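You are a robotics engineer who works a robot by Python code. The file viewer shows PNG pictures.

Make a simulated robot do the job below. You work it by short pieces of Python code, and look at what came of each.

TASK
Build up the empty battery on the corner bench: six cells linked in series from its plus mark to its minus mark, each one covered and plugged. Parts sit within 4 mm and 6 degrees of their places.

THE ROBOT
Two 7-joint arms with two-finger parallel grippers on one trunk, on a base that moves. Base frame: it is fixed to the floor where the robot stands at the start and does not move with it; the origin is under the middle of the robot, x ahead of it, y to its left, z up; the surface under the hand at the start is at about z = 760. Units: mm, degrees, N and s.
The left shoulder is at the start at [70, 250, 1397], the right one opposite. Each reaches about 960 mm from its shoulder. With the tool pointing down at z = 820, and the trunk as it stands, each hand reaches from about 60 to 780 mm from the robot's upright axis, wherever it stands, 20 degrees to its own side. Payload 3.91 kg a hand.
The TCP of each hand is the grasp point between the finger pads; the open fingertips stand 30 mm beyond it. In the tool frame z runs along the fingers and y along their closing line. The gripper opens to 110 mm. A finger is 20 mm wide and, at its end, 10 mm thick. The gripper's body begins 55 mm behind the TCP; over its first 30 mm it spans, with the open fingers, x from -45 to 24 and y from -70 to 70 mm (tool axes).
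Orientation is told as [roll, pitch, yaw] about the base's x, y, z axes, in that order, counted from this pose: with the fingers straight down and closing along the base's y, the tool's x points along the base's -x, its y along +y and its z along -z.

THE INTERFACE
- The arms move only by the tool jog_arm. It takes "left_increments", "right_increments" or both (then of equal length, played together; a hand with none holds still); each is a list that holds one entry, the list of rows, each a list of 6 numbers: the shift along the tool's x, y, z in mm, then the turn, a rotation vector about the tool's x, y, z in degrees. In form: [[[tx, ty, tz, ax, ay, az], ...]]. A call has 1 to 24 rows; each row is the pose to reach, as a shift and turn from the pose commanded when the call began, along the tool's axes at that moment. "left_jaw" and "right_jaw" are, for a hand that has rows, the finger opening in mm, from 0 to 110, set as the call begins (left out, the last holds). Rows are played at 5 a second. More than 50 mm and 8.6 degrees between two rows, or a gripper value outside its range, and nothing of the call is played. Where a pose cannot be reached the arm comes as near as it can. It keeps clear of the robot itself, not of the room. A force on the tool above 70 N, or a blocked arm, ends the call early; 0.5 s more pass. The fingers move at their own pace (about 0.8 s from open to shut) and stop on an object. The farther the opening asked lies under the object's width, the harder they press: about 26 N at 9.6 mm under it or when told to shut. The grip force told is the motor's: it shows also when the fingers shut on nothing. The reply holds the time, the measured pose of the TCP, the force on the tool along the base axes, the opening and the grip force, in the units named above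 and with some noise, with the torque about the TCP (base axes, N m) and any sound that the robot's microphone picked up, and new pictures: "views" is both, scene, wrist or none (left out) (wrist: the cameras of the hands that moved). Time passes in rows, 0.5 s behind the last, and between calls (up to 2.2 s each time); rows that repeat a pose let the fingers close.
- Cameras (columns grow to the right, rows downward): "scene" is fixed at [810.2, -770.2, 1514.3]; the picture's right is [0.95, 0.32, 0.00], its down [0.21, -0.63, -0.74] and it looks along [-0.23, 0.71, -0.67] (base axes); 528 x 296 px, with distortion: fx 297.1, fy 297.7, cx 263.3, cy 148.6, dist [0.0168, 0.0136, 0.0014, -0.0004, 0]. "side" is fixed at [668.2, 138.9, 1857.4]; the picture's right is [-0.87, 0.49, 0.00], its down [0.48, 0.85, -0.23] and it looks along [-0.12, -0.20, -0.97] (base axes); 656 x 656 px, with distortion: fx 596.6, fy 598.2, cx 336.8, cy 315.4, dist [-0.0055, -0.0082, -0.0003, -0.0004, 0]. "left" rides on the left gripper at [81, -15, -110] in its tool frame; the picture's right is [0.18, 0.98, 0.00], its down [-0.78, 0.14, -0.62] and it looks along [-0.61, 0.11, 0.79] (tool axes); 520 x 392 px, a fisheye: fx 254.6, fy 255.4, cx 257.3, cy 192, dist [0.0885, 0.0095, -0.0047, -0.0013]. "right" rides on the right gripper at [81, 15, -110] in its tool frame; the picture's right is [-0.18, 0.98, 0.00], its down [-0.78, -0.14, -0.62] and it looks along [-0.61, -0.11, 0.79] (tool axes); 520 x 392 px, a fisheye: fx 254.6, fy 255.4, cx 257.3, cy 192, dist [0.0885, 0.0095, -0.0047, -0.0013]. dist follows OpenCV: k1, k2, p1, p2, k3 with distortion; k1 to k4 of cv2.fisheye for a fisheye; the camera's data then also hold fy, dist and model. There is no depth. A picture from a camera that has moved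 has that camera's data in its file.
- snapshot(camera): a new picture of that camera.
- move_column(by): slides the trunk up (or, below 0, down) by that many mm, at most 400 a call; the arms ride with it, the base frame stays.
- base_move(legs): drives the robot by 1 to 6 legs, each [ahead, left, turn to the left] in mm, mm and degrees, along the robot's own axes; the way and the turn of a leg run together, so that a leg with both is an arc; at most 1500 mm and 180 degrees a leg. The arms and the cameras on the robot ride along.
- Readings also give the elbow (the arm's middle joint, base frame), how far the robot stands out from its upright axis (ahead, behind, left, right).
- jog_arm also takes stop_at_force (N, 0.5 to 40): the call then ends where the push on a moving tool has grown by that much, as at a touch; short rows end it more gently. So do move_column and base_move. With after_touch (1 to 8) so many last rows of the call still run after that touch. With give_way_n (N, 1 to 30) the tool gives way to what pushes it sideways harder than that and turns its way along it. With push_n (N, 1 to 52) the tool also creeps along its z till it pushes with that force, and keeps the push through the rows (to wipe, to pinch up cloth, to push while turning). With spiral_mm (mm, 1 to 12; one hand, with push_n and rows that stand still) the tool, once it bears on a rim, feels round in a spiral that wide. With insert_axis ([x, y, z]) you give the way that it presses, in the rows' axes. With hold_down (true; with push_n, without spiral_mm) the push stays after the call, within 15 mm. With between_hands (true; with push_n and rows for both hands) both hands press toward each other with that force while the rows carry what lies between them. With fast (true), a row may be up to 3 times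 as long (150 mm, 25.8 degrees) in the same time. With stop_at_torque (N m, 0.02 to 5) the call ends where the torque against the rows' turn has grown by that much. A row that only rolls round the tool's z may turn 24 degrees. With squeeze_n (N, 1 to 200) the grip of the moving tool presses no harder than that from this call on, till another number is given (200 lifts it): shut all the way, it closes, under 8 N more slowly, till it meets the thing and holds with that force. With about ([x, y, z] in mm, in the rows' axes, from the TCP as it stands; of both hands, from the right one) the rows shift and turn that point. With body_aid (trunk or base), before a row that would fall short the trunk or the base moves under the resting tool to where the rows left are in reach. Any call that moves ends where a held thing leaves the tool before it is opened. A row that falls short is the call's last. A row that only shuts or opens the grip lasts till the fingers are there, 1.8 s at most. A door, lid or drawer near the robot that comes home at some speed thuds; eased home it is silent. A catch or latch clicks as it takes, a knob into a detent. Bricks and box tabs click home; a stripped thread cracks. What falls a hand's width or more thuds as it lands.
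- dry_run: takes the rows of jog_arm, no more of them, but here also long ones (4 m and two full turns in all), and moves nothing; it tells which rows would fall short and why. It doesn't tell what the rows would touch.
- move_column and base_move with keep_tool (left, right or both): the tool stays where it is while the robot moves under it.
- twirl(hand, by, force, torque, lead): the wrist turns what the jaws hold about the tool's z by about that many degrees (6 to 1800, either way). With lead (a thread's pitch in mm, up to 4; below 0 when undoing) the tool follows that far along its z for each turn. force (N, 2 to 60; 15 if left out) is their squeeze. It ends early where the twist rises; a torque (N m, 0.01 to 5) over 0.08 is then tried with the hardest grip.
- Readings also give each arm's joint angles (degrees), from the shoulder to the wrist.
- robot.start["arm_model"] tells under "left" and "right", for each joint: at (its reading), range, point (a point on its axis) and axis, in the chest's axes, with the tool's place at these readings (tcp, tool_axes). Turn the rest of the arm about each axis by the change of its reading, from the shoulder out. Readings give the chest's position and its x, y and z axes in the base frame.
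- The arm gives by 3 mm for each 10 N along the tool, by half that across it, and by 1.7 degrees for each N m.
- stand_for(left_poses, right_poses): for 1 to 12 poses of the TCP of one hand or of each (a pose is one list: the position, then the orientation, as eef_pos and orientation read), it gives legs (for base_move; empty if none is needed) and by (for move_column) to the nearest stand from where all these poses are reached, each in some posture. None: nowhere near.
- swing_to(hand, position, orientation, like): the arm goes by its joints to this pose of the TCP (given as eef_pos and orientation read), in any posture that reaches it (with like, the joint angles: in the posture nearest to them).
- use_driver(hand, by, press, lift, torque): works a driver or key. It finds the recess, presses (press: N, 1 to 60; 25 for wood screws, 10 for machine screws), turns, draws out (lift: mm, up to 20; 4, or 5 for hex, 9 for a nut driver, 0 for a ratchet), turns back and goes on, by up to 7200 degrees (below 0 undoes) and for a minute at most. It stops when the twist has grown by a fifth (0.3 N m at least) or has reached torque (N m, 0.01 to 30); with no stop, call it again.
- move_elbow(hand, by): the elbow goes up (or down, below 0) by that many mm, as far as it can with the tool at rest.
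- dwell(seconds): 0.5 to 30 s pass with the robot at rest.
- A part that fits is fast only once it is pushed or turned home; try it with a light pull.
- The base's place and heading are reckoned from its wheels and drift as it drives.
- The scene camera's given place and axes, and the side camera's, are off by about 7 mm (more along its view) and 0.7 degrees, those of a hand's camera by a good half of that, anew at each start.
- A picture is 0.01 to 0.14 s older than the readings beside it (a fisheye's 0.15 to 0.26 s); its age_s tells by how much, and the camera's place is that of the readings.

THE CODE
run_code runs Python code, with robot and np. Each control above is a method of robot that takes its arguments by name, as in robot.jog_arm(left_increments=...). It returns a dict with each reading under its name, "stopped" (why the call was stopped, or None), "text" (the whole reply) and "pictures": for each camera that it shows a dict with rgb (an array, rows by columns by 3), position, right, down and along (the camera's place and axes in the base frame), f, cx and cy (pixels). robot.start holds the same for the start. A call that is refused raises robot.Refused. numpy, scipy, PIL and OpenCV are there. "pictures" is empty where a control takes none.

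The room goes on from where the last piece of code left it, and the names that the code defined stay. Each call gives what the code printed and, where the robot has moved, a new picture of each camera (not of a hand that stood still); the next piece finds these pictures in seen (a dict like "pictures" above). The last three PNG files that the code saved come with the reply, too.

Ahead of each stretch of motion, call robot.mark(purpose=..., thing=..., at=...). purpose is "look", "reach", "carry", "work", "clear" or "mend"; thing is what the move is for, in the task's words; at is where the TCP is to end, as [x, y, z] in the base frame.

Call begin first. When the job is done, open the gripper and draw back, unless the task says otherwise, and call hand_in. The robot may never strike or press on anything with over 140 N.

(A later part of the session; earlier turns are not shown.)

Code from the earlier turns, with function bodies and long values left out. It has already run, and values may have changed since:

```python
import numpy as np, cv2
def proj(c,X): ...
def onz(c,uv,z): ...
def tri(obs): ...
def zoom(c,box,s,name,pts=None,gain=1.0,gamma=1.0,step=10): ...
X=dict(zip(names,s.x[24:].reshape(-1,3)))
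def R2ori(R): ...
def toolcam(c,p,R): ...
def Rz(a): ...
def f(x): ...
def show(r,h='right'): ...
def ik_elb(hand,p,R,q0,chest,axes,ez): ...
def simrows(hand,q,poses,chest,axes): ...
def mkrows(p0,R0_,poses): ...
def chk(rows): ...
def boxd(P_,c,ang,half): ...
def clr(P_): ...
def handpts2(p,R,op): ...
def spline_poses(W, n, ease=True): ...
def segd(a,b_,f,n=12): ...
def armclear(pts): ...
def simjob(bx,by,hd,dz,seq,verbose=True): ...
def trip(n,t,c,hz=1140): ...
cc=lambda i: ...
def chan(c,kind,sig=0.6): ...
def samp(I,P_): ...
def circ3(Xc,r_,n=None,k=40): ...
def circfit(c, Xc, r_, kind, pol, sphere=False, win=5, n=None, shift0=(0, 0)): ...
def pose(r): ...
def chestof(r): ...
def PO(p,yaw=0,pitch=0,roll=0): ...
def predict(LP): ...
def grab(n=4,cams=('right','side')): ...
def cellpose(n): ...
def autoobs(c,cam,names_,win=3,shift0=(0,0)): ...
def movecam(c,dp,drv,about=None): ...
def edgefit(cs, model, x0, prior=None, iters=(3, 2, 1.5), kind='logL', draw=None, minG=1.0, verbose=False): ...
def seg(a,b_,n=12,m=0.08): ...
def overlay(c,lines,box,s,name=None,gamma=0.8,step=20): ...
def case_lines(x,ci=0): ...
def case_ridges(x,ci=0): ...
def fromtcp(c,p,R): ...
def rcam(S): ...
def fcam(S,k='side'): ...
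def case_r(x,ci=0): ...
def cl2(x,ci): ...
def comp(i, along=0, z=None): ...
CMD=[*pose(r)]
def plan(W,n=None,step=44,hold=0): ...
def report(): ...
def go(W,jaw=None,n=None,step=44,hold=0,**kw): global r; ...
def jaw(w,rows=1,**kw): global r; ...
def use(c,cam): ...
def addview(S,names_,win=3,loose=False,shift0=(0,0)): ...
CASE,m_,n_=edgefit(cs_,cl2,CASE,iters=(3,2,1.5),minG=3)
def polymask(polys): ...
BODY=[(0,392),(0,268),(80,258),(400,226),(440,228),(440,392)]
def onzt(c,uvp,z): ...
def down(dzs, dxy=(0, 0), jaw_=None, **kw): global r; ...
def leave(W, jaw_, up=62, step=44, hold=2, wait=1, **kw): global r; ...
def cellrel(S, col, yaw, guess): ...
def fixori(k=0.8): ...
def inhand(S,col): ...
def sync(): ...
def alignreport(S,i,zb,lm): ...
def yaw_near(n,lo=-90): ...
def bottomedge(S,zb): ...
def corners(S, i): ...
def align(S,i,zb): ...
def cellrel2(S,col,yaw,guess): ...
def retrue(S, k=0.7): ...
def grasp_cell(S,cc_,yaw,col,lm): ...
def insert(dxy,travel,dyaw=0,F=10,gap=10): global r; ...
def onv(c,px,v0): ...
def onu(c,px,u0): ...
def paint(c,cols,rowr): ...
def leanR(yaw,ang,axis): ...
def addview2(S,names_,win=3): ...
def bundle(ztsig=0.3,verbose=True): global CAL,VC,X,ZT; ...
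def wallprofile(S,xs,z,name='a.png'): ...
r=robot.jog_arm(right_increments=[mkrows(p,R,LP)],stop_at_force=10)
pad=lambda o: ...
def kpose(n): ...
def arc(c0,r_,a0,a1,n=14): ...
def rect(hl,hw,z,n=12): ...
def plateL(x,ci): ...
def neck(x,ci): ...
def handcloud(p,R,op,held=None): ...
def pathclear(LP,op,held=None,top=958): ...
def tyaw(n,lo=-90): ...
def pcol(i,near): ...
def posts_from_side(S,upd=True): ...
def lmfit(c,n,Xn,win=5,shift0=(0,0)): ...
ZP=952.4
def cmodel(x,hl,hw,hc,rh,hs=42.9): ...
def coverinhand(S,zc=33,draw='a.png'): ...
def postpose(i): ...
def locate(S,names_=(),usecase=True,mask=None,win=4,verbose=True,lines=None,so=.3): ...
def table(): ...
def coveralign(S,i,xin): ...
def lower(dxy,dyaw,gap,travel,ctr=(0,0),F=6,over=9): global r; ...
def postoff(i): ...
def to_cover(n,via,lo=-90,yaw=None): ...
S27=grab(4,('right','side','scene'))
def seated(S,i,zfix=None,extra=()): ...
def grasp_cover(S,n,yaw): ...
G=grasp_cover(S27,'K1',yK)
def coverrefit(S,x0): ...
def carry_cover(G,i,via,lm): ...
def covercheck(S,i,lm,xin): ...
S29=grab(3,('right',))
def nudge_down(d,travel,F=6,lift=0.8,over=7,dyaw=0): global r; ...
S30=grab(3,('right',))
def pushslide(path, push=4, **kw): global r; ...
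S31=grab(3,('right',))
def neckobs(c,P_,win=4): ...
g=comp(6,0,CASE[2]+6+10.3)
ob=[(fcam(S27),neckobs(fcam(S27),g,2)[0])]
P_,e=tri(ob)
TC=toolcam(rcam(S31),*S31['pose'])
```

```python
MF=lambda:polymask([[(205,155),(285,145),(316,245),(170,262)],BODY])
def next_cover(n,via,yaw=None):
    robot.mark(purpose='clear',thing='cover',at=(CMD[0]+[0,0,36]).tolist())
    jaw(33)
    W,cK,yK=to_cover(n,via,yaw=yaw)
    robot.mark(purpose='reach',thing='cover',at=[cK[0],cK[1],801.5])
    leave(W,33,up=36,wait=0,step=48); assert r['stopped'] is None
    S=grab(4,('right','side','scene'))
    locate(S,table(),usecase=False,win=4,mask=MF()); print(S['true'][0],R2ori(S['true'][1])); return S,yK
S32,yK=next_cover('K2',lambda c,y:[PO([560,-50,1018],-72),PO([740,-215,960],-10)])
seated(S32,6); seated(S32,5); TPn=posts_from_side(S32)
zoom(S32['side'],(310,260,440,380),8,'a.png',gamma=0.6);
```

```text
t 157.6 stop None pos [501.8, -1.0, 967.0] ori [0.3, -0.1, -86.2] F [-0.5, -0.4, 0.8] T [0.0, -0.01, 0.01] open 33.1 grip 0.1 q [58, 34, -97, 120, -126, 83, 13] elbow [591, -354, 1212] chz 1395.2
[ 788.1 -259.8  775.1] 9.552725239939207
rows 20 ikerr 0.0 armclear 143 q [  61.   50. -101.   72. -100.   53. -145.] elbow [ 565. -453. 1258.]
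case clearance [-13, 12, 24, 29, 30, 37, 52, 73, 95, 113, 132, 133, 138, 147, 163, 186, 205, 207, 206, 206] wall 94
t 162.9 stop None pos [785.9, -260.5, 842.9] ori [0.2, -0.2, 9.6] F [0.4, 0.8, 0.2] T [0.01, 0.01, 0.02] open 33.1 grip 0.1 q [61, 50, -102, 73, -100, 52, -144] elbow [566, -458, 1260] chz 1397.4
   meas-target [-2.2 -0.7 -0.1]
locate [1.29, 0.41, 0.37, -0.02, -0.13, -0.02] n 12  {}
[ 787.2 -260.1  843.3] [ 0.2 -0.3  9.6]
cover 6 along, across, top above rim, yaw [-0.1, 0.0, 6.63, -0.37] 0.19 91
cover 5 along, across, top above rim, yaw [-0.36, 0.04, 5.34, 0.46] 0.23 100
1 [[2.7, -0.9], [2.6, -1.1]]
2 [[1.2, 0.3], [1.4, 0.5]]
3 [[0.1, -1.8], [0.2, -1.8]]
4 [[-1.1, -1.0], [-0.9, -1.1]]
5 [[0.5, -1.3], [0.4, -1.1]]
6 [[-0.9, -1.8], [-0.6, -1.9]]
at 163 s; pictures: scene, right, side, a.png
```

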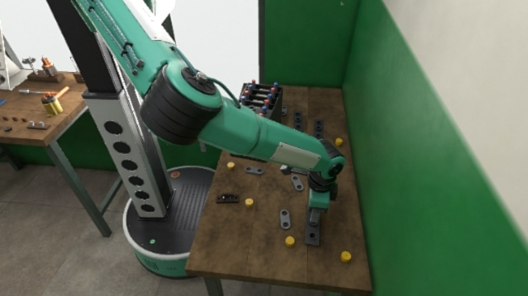

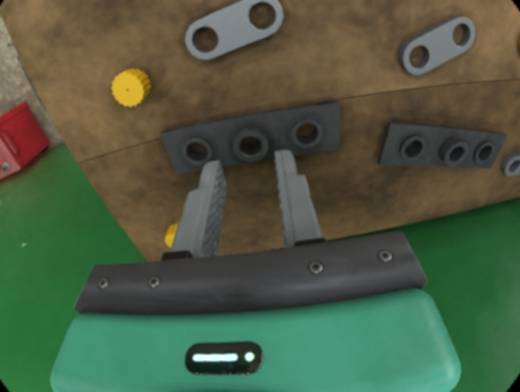

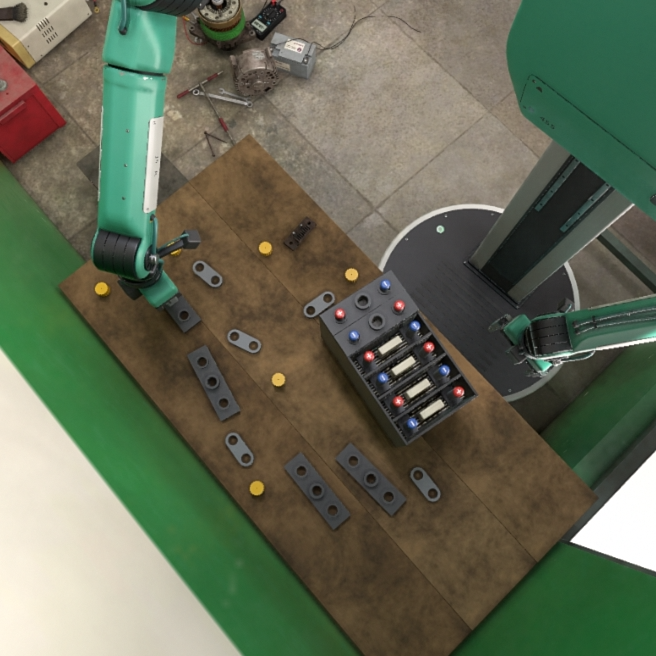

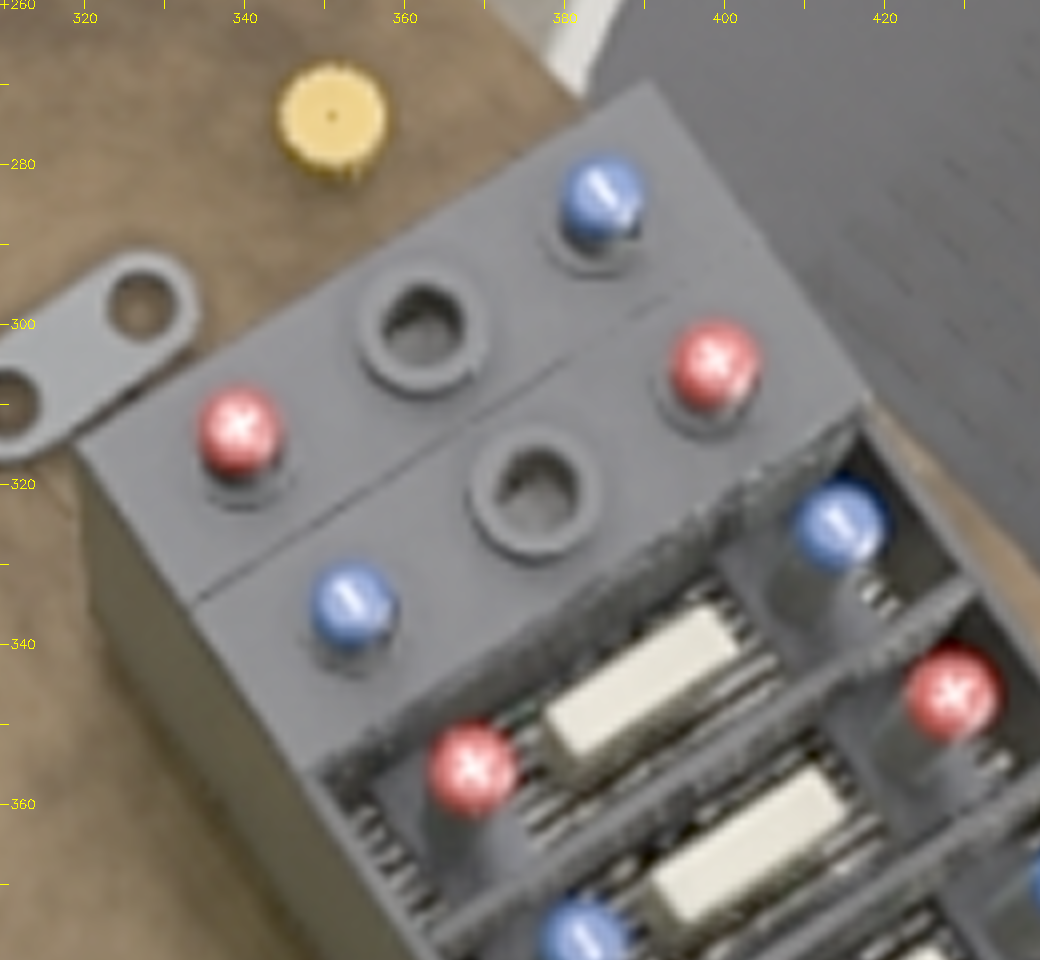

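```python
def updposts(S,idx):
    c=fcam(S)
    for i in idx:
        for k,near in(('n',True),('f',False)):
            n='T%d%s'%(i,k); f_=circfit(c,X[n],7.6,pcol(i,near),-1,True,2.5); X[n]=onz(c,f_[0],ZP)[0]+Rz(CASE[3])@[0.05,0.35,0]
updposts(S32,[5,6])
G=grasp_cover(S32,'K2',yK)
S33,d,dy=carry_cover(G,4,lambda t,ty:[PO([750,-215,925],-12),PO([620,-60,1020],-55),PO(t+[14,-6,17],ty+5)],'T2n T2f T3n T3f'.split()); print(postoff(4))
```

```text
t 164.2 stop None pos [788.2, -259.8, 802.0] ori [0.1, 0.4, 9.5] F [0.7, 0.0, -0.4] T [0.01, 0.03, 0.02] open 33.1 grip 0.1 q [58, 46, -101, 66, -98, 50, -148] elbow [566, -433, 1234] chz 1397.4
   meas-target [0.2 0.  0.3]
t 164.8 stop None pos [787.9, -258.8, 801.5] ori [-0.2, 0.5, 9.6] F [0.0, -0.6, 0.4] T [0.05, 0.01, -0.02] open 25.1 grip 26.0 q [58, 46, -102, 66, -99, 50, -147] elbow [568, -431, 1235] chz 1397.4
cover in hand [0.24, -0.07, 32.06, 0.1, -0.23, -0.05] 0.2 146
rows 19 ikerr 0.0 armclear 176 q [  61.   29.  -93.  119. -120.   88.   15.] elbow [ 607. -318. 1220.]
case clearance [206, 206, 199, 176, 150, 133, 123, 121, 128, 99, 70, 47, 23, 19, 21, 22, 22, 11, 5] wall 94
t 169.7 stop None pos [501.7, 38.8, 1006.6] ori [-0.3, -0.4, -85.8] F [-0.1, -0.1, -0.9] T [-0.02, 0.02, 0.01] open 25.1 grip 26.5 q [63, 28, -95, 119, -119, 87, 16] elbow [611, -314, 1226] chz 1394.0
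   meas-target [-0.8  1.6 -1.5]
refit change [-0.12, -0.0, 0.21, -0.17, 0.75, 0.07] 0.26 130
locate [1.67, 0.79, 1.62, 0.09, 0.01, 0.1] n 15  {'T2n': [0.0, -0.2], 'T2f': [-0.4, -0.2], 'T3n': [-0.0, 0.5], 'T3f': [0.1, 0.3]}
true [ 503.4   39.6 1008.2] [-0.3, -0.31, -85.7] shift [-0.69, -2.09] dyaw -0.43 underside z 966.4 966.0
[-0.9 -0.7]
at 170 s; pictures: scene, right, side, a.png
```

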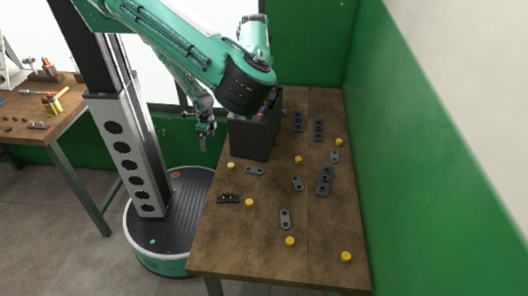

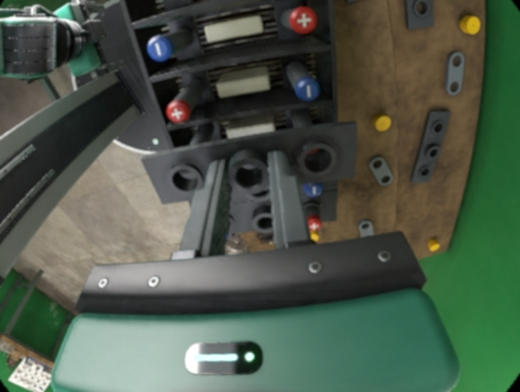

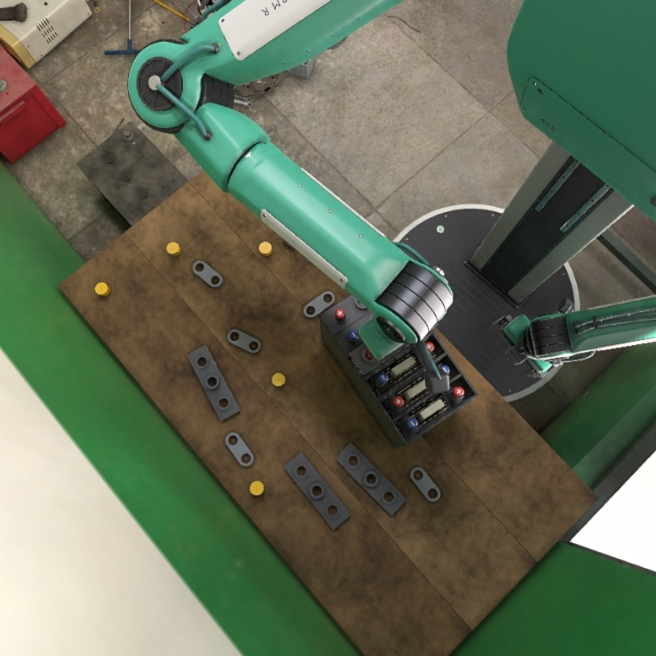

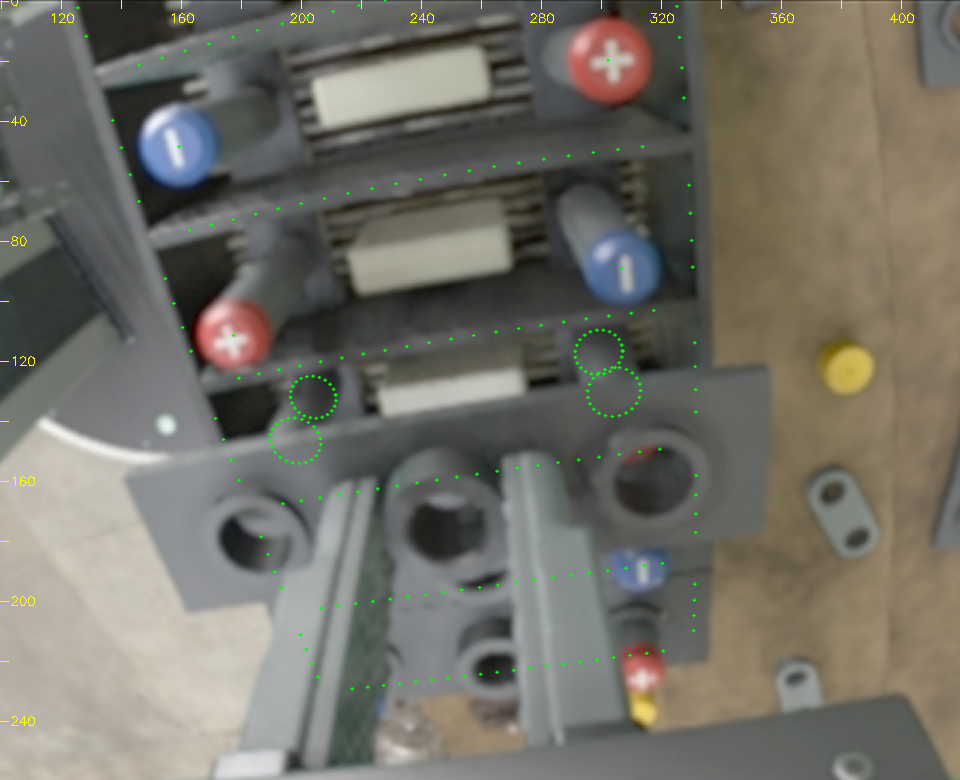

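```python
dc=d-(Rz(CASE[3])@np.r_[postoff(4)-[-0.1,0.15],0])[:2]; print(dc)
lower(dc,dy+0.1,9,40.5)
S34=grab(3,('right',)); covercheck(S34,4,'T2n T2f T3n T3f'.split(),G['xin'])
```

```text
[ 0.  -1.2]
t 172.6 stop stopped in row 12 (right hand): the force on the tool changed by as much as was asked; the commanded pose now lies on the row's line, as far along as the tool got pos [501.9, 38.6, 972.0] ori [-0.4, -0.2, -86.3] F [-0.2, 1.8, -0.2] T [0.07, 0.01, 0.01] open 25.1 grip 25.9 q [60, 28, -97, 116, -123, 84, 15] elbow [601, -318, 1210] chz 1393.9
   >> ["stopped in row 12 (right hand): the force on the tool changed by as much as was asked; the commanded pose now lies on the row's line, as far along as the tool got"]
   went down 34.6 of expected 40.5
locate [2.24, -0.45, 0.12, -0.14, 0.01, 0.18] n 13  {'T2n': [0.2, -0.1], 'T2f': [-0.2, -0.4], 'T3n': [-0.1, 0.8], 'T3f': [0.1, 0.3]}
refit change [-0.13, 0.04, -0.18, -0.08, -2.04, 0.04] 0.17 97
plate top above rim 10.6 offset [ 0.6 -0.2] tcp z 972.1
at 173 s; pictures: scene, right, side
```

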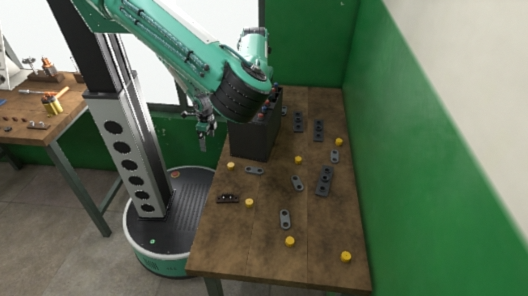

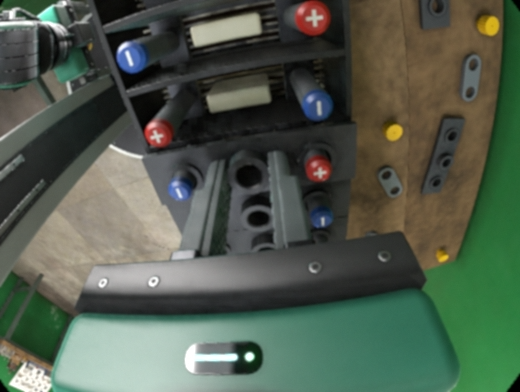

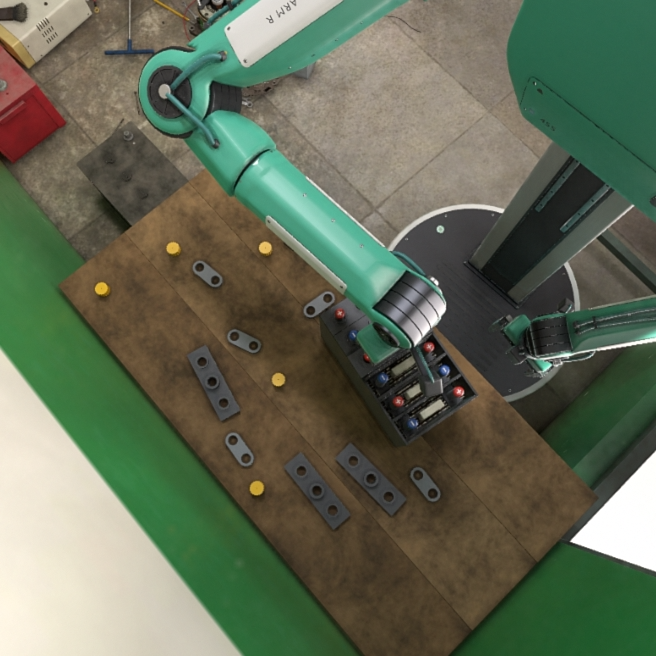

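```python
robot.mark(purpose='work',thing='cover',at=comp(4,0,967).tolist())
pushslide([(-.2,.5),(-.4,.9),(-.4,1.2)]+[(-.4,1.2)]*5,push=5)
S35=grab(3,('right',)); covercheck(S35,4,'T2n T2f T3n T3f'.split(),G['xin'])
zoom(S35['right'],(110,80,400,260),4,'a.png',gamma=0.6);
```

```text
t 174.3 stop None pos [502.3, 37.6, 965.3] ori [-0.2, -0.1, -86.2] F [0.3, -0.6, 4.7] T [0.11, -0.04, 0.02] open 25.1 grip 26.2 q [60, 28, -97, 116, -123, 84, 15] elbow [600, -314, 1208] chz 1394.0
   went down 6.7
locate [1.26, 0.35, 2.6, -0.03, -0.05, 0.02] n 15  {'T2n': [0.9, -0.1], 'T2f': [-0.3, -0.1], 'T3n': [-0.1, 0.8], 'T3f': [0.1, 0.4]}
refit change [0.04, 0.39, -0.76, -0.03, -2.17, 0.06] 0.19 111
plate top above rim 6.9 offset [ 0.5 -0.1] tcp z 967.9
at 174 s; pictures: scene, right, side, a.png
```

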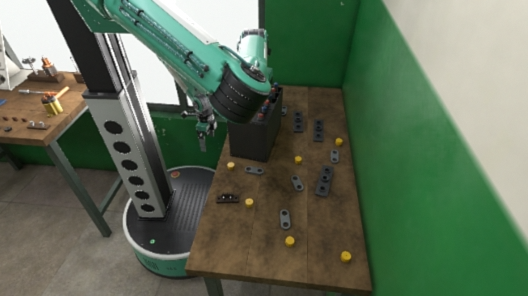

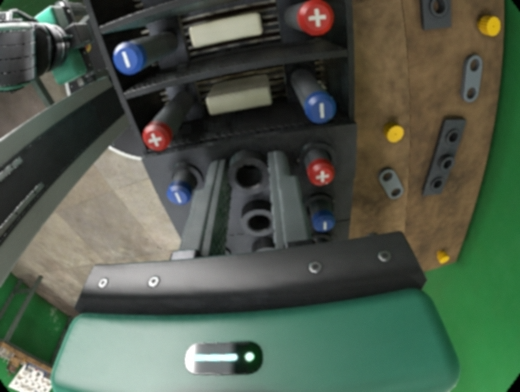

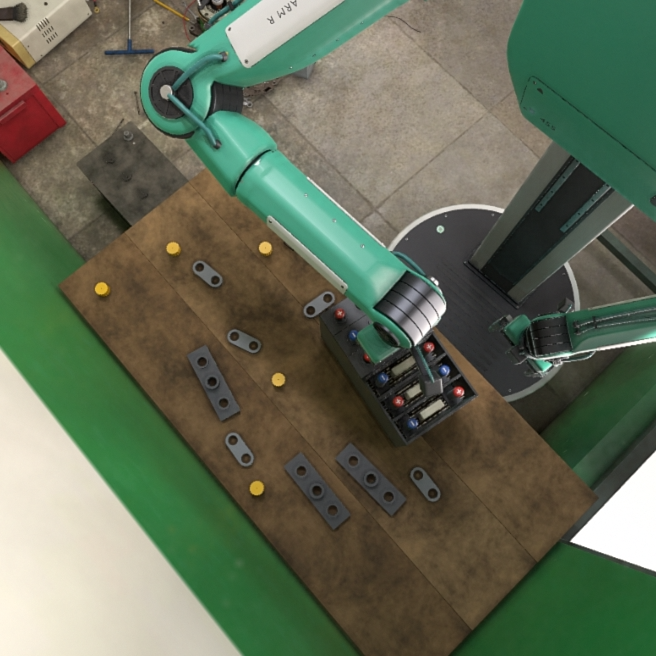

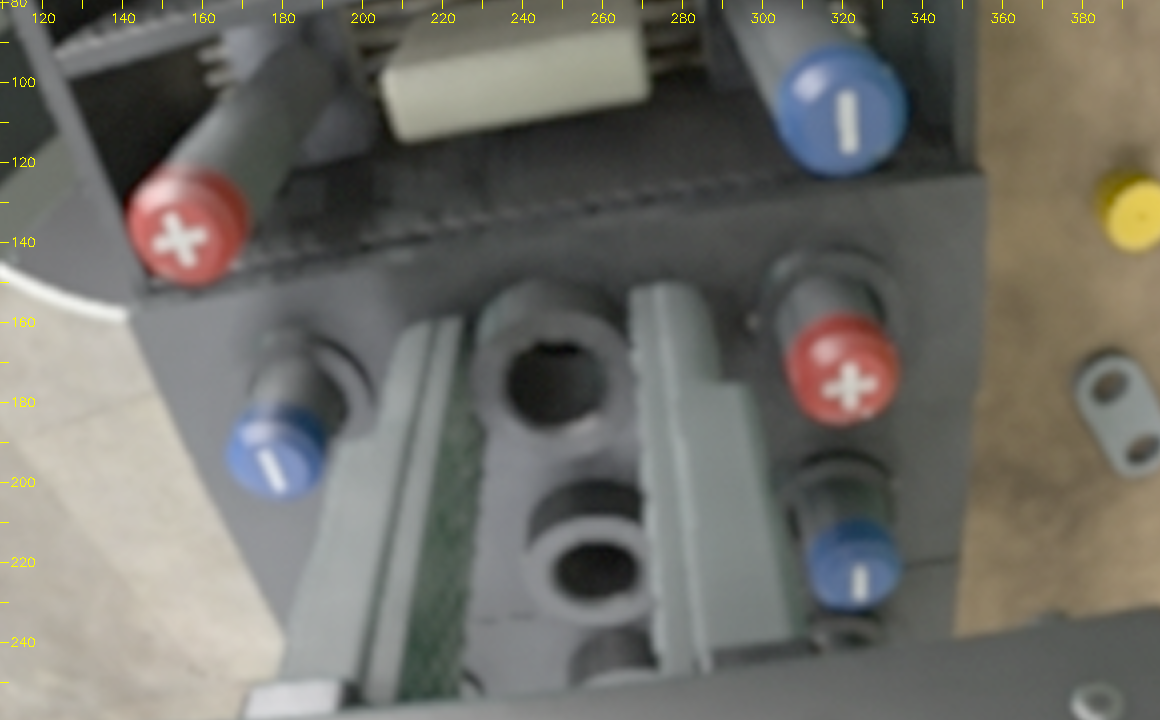

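```python
S36,yK=next_cover('K4',lambda c,y:[PO([560,20,1016],-72),PO([745,-55,960],-16)])
seated(S36,5); seated(S36,4); TPn=posts_from_side(S36); updposts(S36,[4,5])
G=grasp_cover(S36,'K4',yK)
S37,d,dy=carry_cover(G,3,lambda t,ty:[PO([755,-55,925],-20),PO([625,35,1020],-58),PO(t+[14,-2,17],ty+5)],'T1n T1f T2n T2f'.split()); print(postoff(3))
```

```text
t 175.3 stop None pos [502.3, 37.6, 965.7] ori [-0.2, -0.3, -86.3] F [-1.0, 0.7, -0.3] T [0.02, 0.0, 0.02] open 33.2 grip 0.1 q [60, 28, -97, 116, -123, 84, 15] elbow [602, -316, 1207] chz 1394.0
[791.4 -80.2 775. ] 0.023343338295134686
rows 18 ikerr 0.0 armclear 142 q [  63.   31. -100.   66. -103.   59. -122.] elbow [ 606. -335. 1228.]
case clearance [-14, 12, 23, 28, 28, 26, 26, 39, 58, 79, 100, 120, 116, 112, 110, 103, 101, 101] wall 54
t 180.0 stop None pos [789.7, -81.0, 841.5] ori [-0.1, 0.2, 0.2] F [0.1, 1.2, 1.0] T [-0.01, -0.03, -0.02] open 33.2 grip 0.0 q [62, 32, -100, 67, -104, 59, -122] elbow [604, -338, 1229] chz 1394.5
   meas-target [-1.7 -0.8 -1.5]
locate [0.78, -0.26, 0.58, 0.03, 0.35, 0.05] n 10  {'L4a': [0.6, -0.1]}
[790.5 -81.3 842.1] [-0.1  0.6  0.2]
cover 5 along, across, top above rim, yaw [0.12, 0.91, 7.44, -0.06] 0.14 85
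cover 4 along, across, top above rim, yaw [0.46, -0.28, 6.51, 0.0] 0.2 91
1 [[2.8, -1.0], [2.6, -1.2]]
2 [[1.2, 0.3], [1.4, 0.5]]
3 [[0.2, -1.8], [0.2, -1.8]]
4 [[-0.8, -1.1], [-0.7, -0.9]]
5 [[0.5, -1.3], [0.5, -1.1]]
6 [[-0.9, -1.8], [-0.6, -1.8]]
t 181.3 stop None pos [791.7, -78.1, 801.1] ori [-0.1, -0.2, 0.1] F [0.6, 0.1, -0.1] T [0.01, 0.03, -0.02] open 33.2 grip 0.0 q [59, 28, -100, 59, -104, 56, -125] elbow [596, -316, 1205] chz 1394.5
   meas-target [ 0.4  2.2 -0.6]
t 181.9 stop None pos [791.3, -79.9, 801.2] ori [0.2, -0.2, -0.4] F [0.1, -1.0, 1.1] T [0.09, 0.05, 0.0] open 25.1 grip 25.4 q [59, 28, -100, 59, -104, 56, -125] elbow [599, -320, 1205] chz 1394.6
cover in hand [0.13, -0.05, 32.18, 0.2, -0.04, 0.45] 0.17 152
rows 17 ikerr 0.0 armclear 141 q [  62.   23.  -93.  115. -119.   89.   16.] elbow [ 611. -277. 1216.]
case clearance [101, 101, 99, 92, 94, 101, 100, 72, 46, 21, 15, 18, 20, 22, 22, 11, 5] wall 54
t 186.0 stop None pos [501.9, 78.3, 1002.9] ori [0.1, -0.1, -85.8] F [-0.2, 0.3, -1.2] T [0.01, 0.01, 0.04] open 25.1 grip 25.4 q [63, 22, -95, 114, -119, 87, 17] elbow [614, -275, 1223] chz 1393.6
   meas-target [ 0.9  1.9 -5.3]
refit change [-0.11, 0.06, 0.39, -0.2, 1.58, 0.11] 0.2 135
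locate [0.91, 0.41, 1.55, -0.06, -0.08, 0.01] n 12  {'T1n': [0.1, -0.7], 'T1f': [-0.4, -0.2], 'T2n': [-0.0, 0.5], 'T2f': [0.1, 0.1]}
true [ 502.8   78.7 1004.5] [0.17, -0.17, -85.79] shift [-1.89, -2.22] dyaw -0.12 underside z 962.5 962.1
[ 0.2 -1.5]
at 186 s; pictures: scene, right, side, a.png
```

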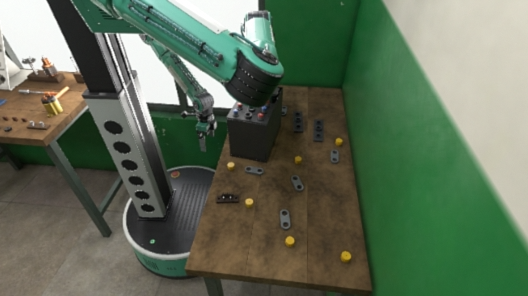

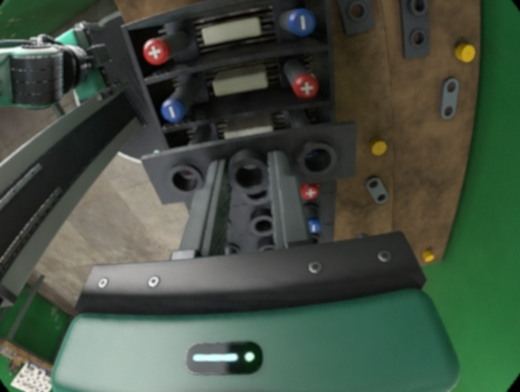

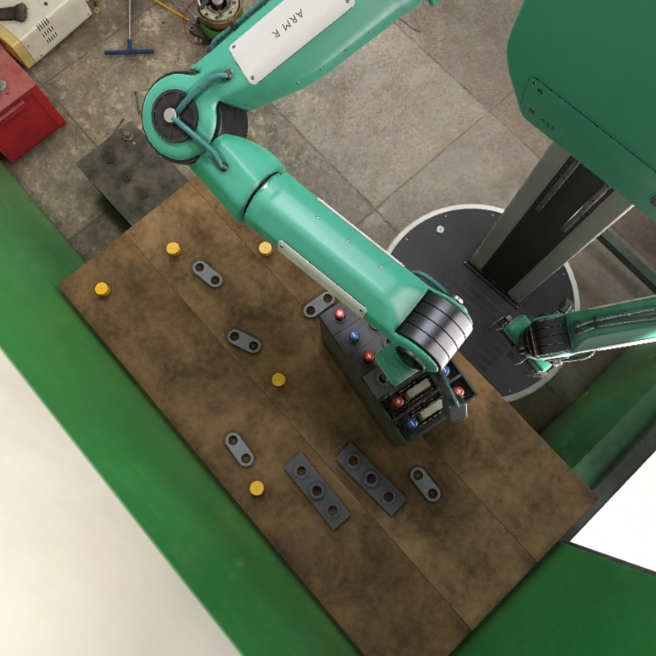

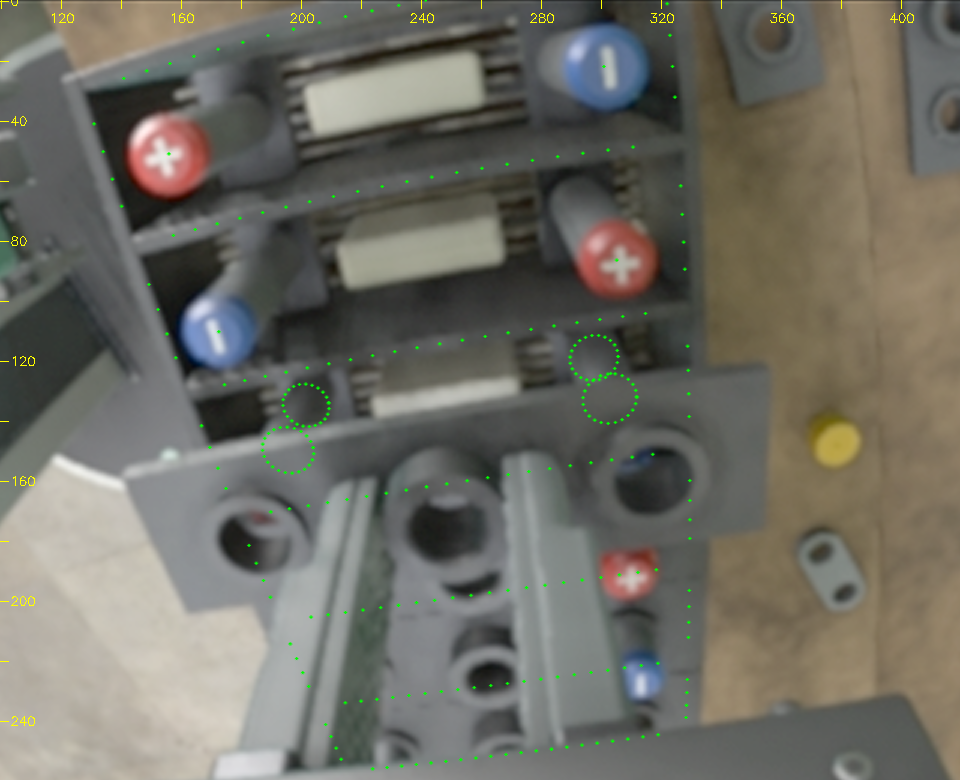

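```python
def place_cover(S,G,i,d,dy,lm,final=(-0.1,0.7)):
    po=postoff(i); want=np.array(final)-po; nrm=np.linalg.norm(want); first=want*min(1,1.2/nrm)
    toW=lambda v:(Rz(CASE[3])@np.r_[v,0])[:2]
    under=S['true'][0][2]-G['xin'][2]-10
    lower(d+toW(first),dy,under-958.5,under-926,toW(want-first))
    Q=grab(3,('right',)); c_=covercheck(Q,i,lm,G['xin']); return Q,c_
S38,c_=place_cover(S37,G,3,d,dy,'T1n T1f T2n T2f'.split())
```

```text
t 188.8 stop stopped in row 11 (right hand): the force on the tool changed by as much as was asked; the commanded pose now lies on the row's line, as far along as the tool got pos [498.1, 78.3, 971.3] ori [0.3, -0.4, -86.1] F [0.7, -0.5, -1.0] T [-0.04, 0.0, -0.06] open 25.1 grip 26.2 q [61, 22, -97, 112, -122, 85, 16] elbow [605, -272, 1206] chz 1393.5
   >> ["stopped in row 11 (right hand): the force on the tool changed by as much as was asked; the commanded pose now lies on the row's line, as far along as the tool got"]
   went down 31.6 of expected 36.3
locate [2.22, 0.09, 1.03, 0.03, -0.05, 0.09] n 12  {'T1n': [0.1, -0.7], 'T1f': [-0.2, -0.0], 'T2n': [-0.4, 1.9], 'T2f': [0.2, 0.5]}
refit change [0.65, 0.15, -0.05, 0.53, 0.2, 0.28] 0.24 94
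plate top above rim 10.5 offset [0.1 1. ] tcp z 972.3
at 189 s; pictures: scene, right, side
```

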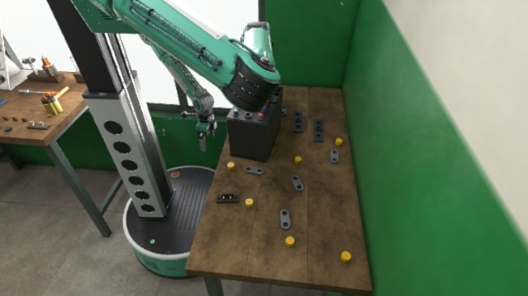

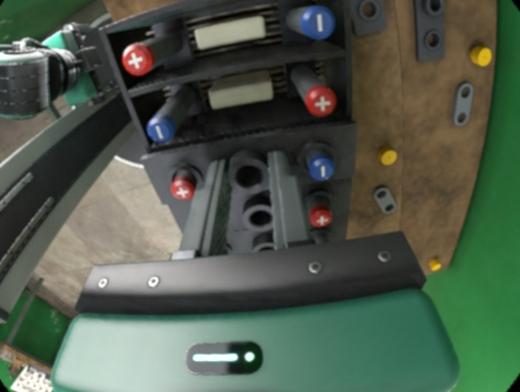

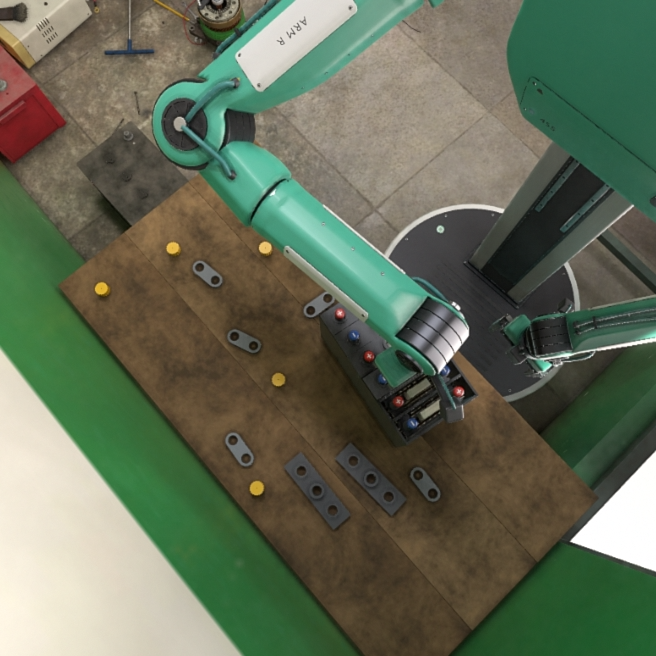

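```python
robot.mark(purpose='work',thing='cover',at=comp(3,0,967).tolist())
pushslide([(0,-.2),(0,-.5),(0,-.7)]+[(0,-.7)]*4,push=5)
S39=grab(3,('right',)); covercheck(S39,3,'T1n T1f T2f'.split(),G['xin'])
zoom(S39['right'],(110,80,400,260),4,'a.png',gamma=0.6);
```

```text
t 190.4 stop None pos [500.2, 78.4, 965.5] ori [0.2, -0.2, -86.1] F [1.7, -2.3, 4.2] T [0.02, 0.04, -0.12] open 25.1 grip 25.8 q [60, 22, -97, 111, -123, 84, 16] elbow [607, -274, 1206] chz 1393.7
   went down 5.8
locate [0.15, -0.03, 0.89, -0.08, -0.07, 0.13] n 11  {'T1n': [-0.1, -0.2], 'T1f': [-0.2, 0.0], 'T2f': [0.1, 0.8]}
refit change [0.96, 0.36, -1.13, 0.01, 0.95, -0.31] 0.29 108
plate top above rim 5.7 offset [0.2 1.3] tcp z 966.4
at 190 s; pictures: scene, right, side, a.png
```

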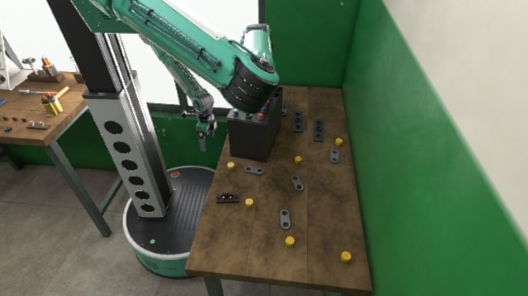

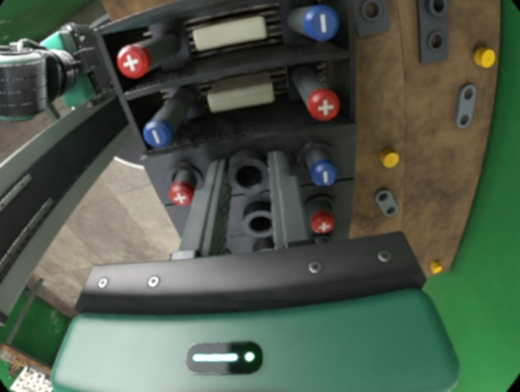

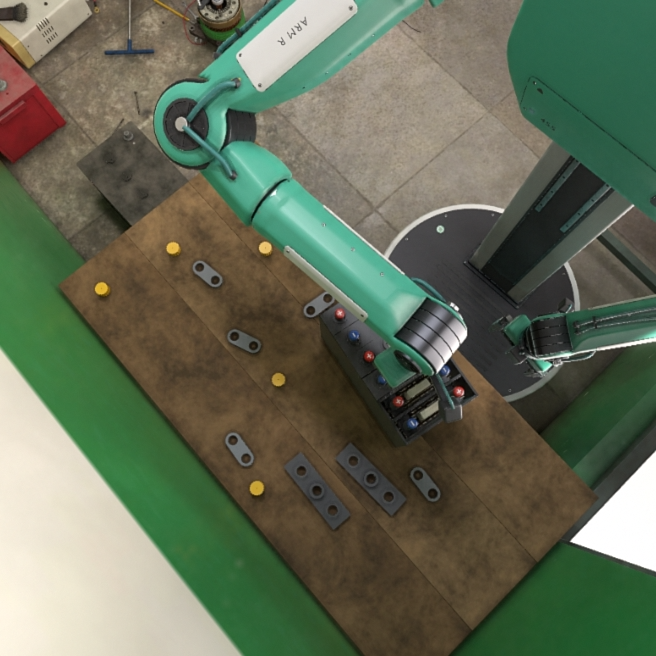

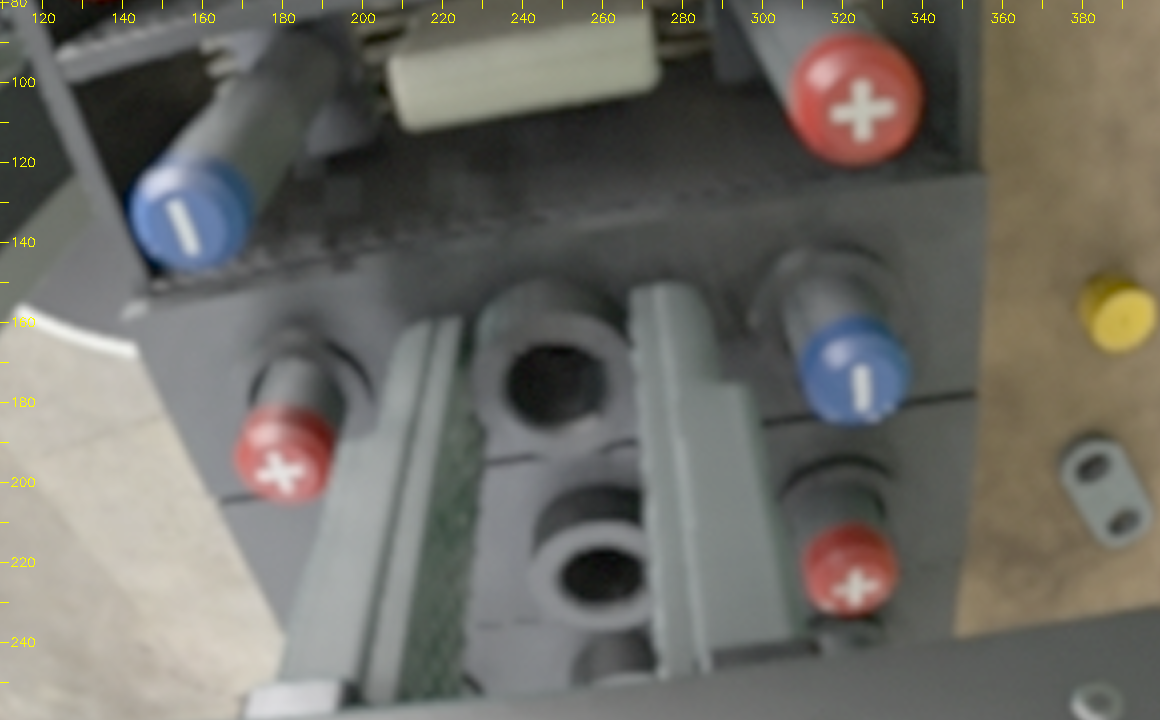

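```python
S40,yK=next_cover('K5',lambda c,y:[PO([555,100,1016],-72),PO([690,165,975],-14)])
seated(S40,4); seated(S40,3); TPn=posts_from_side(S40); updposts(S40,[3,4])
G=grasp_cover(S40,'K5',yK)
S41,d,dy=carry_cover(G,2,lambda t,ty:[PO([705,175,935],-12),PO([610,145,1024],-55),PO(t+[14,2,19],ty+5)],'T1n T1f'.split()); print(postoff(2))
```

```text
t 192.1 stop None pos [500.4, 77.0, 964.6] ori [0.1, -0.2, -86.1] F [0.1, 1.1, -0.1] T [0.01, 0.04, -0.01] open 33.1 grip 0.1 q [60, 22, -97, 111, -122, 84, 16] elbow [604, -275, 1205] chz 1393.6
[720.4 178.  775.1] 9.933888559430414
rows 20 ikerr 0.0 armclear 102 q [  62.    0. -100.   47. -105.   64. -121.] elbow [ 585. -123. 1201.]
case clearance [-14, 12, 23, 28, 28, 27, 25, 29, 41, 55, 69, 83, 97, 110, 101, 83, 63, 46, 42, 42] wall 67
t 196.6 stop None pos [720.9, 176.7, 839.8] ori [-0.2, -0.1, 10.2] F [0.7, -0.4, -0.3] T [0.01, 0.02, 0.02] open 33.1 grip 0.1 q [62, 0, -101, 47, -105, 63, -120] elbow [586, -125, 1204] chz 1393.2
   meas-target [ 0.5 -1.3 -3.2]
locate [-1.39, -1.4, 2.11, 0.24, 0.32, 0.04] n 7  {}
[719.5 175.3 841.9] [ 0.1  0.2 10.2]
cover 4 along, across, top above rim, yaw [-0.1, 0.36, 2.59, 0.05] 0.13 94
cover 3 along, across, top above rim, yaw [0.49, -0.33, 7.28, 0.25] 0.25 96
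1 [[2.7, -0.9], [2.5, -1.2]]
2 [[1.1, 0.4], [1.4, 0.5]]
3 [[0.6, -1.5], [0.2, -1.6]]
4 [[-0.9, -0.9], [-0.6, -0.9]]
5 [[0.3, -1.2], [0.3, -0.9]]
6 [[-1.1, -1.9], [-0.6, -1.9]]
t 198.0 stop None pos [720.0, 180.2, 801.6] ori [-0.4, -0.3, 9.6] F [0.2, 0.1, 2.1] T [0.05, 0.0, -0.03] open 33.1 grip 0.1 q [58, -4, -101, 36, -104, 60, -126] elbow [562, -100, 1182] chz 1393.3
   meas-target [-0.3  2.3 -0.1]
t 198.5 stop None pos [720.2, 180.1, 801.6] ori [-0.2, -0.2, 9.6] F [0.1, -0.2, 3.3] T [0.14, 0.08, 0.03] open 25.3 grip 26.1 q [58, -4, -101, 36, -104, 60, -126] elbow [562, -100, 1182] chz 1393.2
cover in hand [1.13, -0.17, 31.74, -0.71, -0.16, 0.01] 0.13 149
rows 19 ikerr 0.0 armclear 80 q [  64.   17.  -94.  110. -117.   87.   18.] elbow [ 616. -233. 1224.]
case clearance [42, 42, 43, 53, 69, 85, 86, 69, 50, 30, 16, 19, 21, 22, 23, 24, 24, 12, 5] wall 67
t 202.8 stop None pos [496.8, 119.2, 1005.3] ori [0.4, -0.3, -87.2] F [-0.1, -0.1, -1.2] T [-0.03, -0.01, 0.01] open 25.3 grip 25.8 q [65, 16, -96, 110, -117, 87, 19] elbow [617, -228, 1224] chz 1393.2
   meas-target [-2.7  1.8 -2.4]
refit change [-0.04, 0.06, 0.1, -0.19, 2.28, 0.06] 0.24 137
locate [2.1, -0.53, 0.78, -0.06, -0.15, 0.21] n 10  {'T1n': [0.0, 0.0], 'T1f': [-0.1, -0.0], 'K6m': [0.1, -0.6]}
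true [ 498.9  118.7 1006.1] [0.55, -0.36, -86.99] shift [0.15, -0.98] dyaw 0.18 underside z 963.9 964.7
[1.4 0.7]
at 203 s; pictures: scene, right, side, a.png
```

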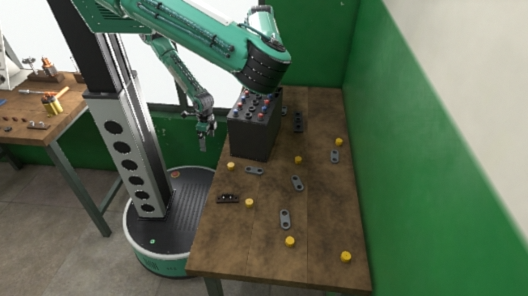

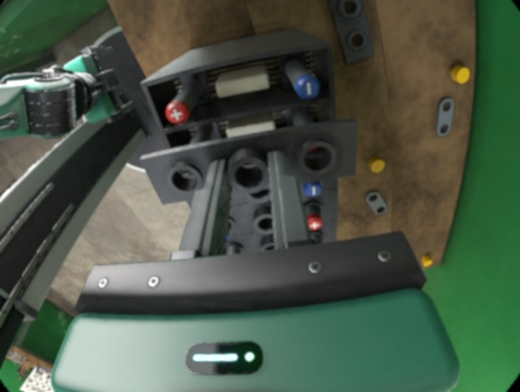

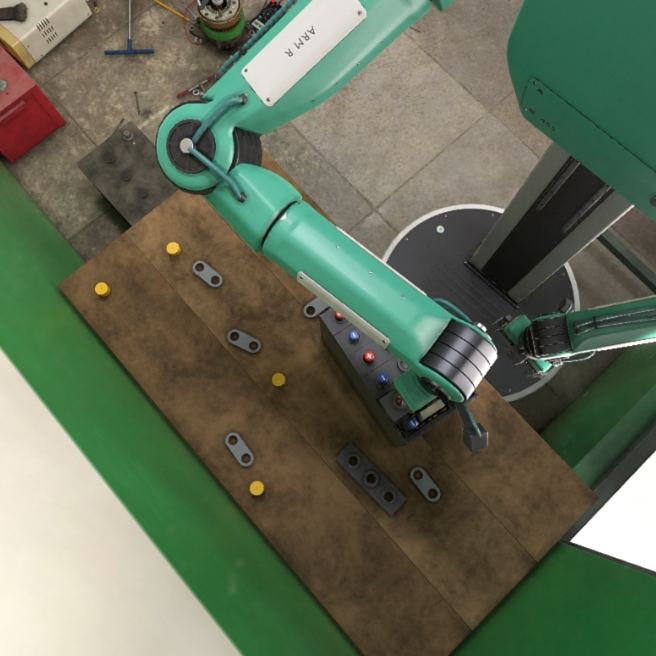

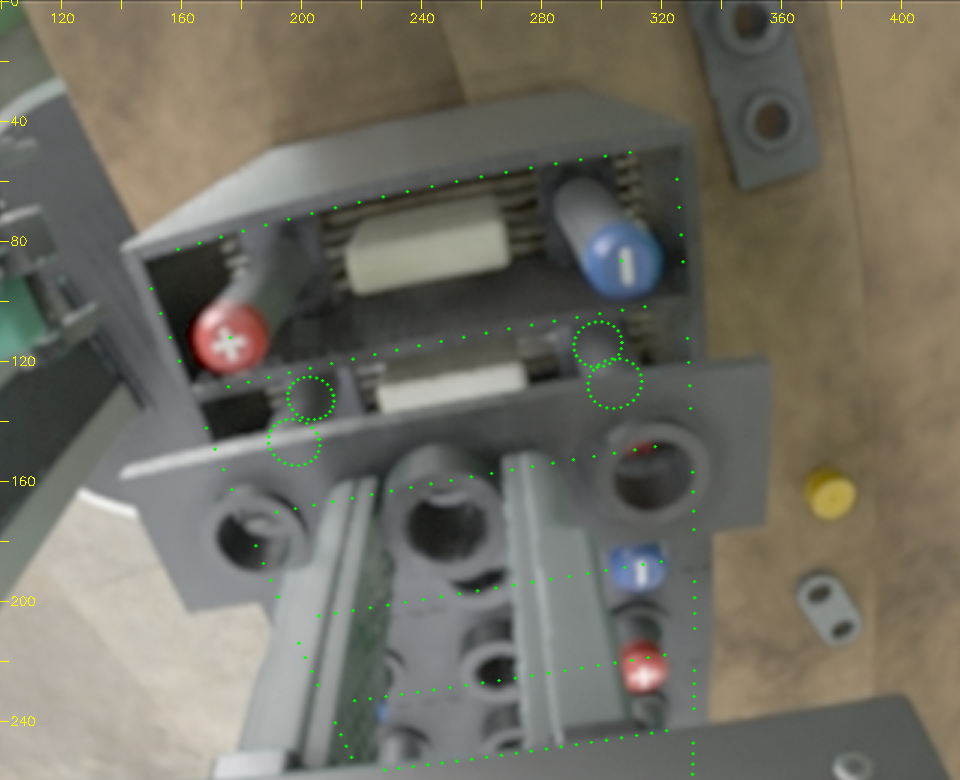

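```python
def place_and_seat(S,G,i,d,dy,lm,final=(-0.1,0.5)):
    Q,c_=place_cover(S,G,i,d,dy,lm,final)
    h=c_[2]-CASE[2]; off=(Rz(CASE[3]).T@(c_-comp(i)))[:2]
    if 8<h<13.5:
        e=np.clip(np.array([0,0.3])-off,-2.2,2.2)*0.9
        robot.mark(purpose='work',thing='cover',at=comp(i,0,967).tolist())
        pushslide([tuple(e*0.4),tuple(e*0.75),tuple(e)]+[tuple(e)]*4,push=5)
        Q=grab(3,('right',)); c_=covercheck(Q,i,lm,G['xin'])
    zoom(Q['right'],(110,80,400,260),3.5,'a.png',gamma=0.6); return Q,c_
S42,c_=place_and_seat(S41,G,2,d,dy,'T1n T1f'.split())
```

```text
t 205.6 stop stopped in row 11 (right hand): the force on the tool changed by as much as was asked; the commanded pose now lies on the row's line, as far along as the tool got pos [497.0, 118.9, 972.0] ori [0.3, -0.3, -87.0] F [0.6, -1.8, 0.2] T [0.01, 0.07, 0.06] open 25.3 grip 26.1 q [63, 16, -98, 106, -120, 84, 18] elbow [609, -228, 1214] chz 1393.1
   >> ["stopped in row 11 (right hand): the force on the tool changed by as much as was asked; the commanded pose now lies on the row's line, as far along as the tool got"]
   went down 33.3 of expected 38.3
locate [1.97, -0.13, 0.64, 0.04, -0.05, 0.07] n 10  {'T1n': [-0.0, 0.6], 'T1f': [-0.1, -0.1]}
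refit change [0.35, 0.42, -0.72, -0.18, 0.65, 0.1] 0.3 117
plate top above rim 11.9 offset [1.6 2.3] tcp z 972.6
t 207.2 stop None pos [497.9, 118.3, 971.6] ori [0.2, 0.0, -87.2] F [2.3, 1.0, 4.6] T [0.12, 0.22, -0.07] open 25.3 grip 26.2 q [62, 16, -98, 107, -120, 84, 18] elbow [609, -234, 1214] chz 1393.2
   went down 0.4
locate [0.69, -0.54, 1.05, -0.02, 0.07, 0.19] n 10  {'T1n': [-0.0, 0.1], 'T1f': [-0.1, -0.1]}
refit change [-0.09, 1.09, -0.29, 0.41, -0.4, 1.28] 0.23 105
plate top above rim 11.5 offset [1.7 1. ] tcp z 972.7
at 207 s; pictures: scene, right, side, a.png
```

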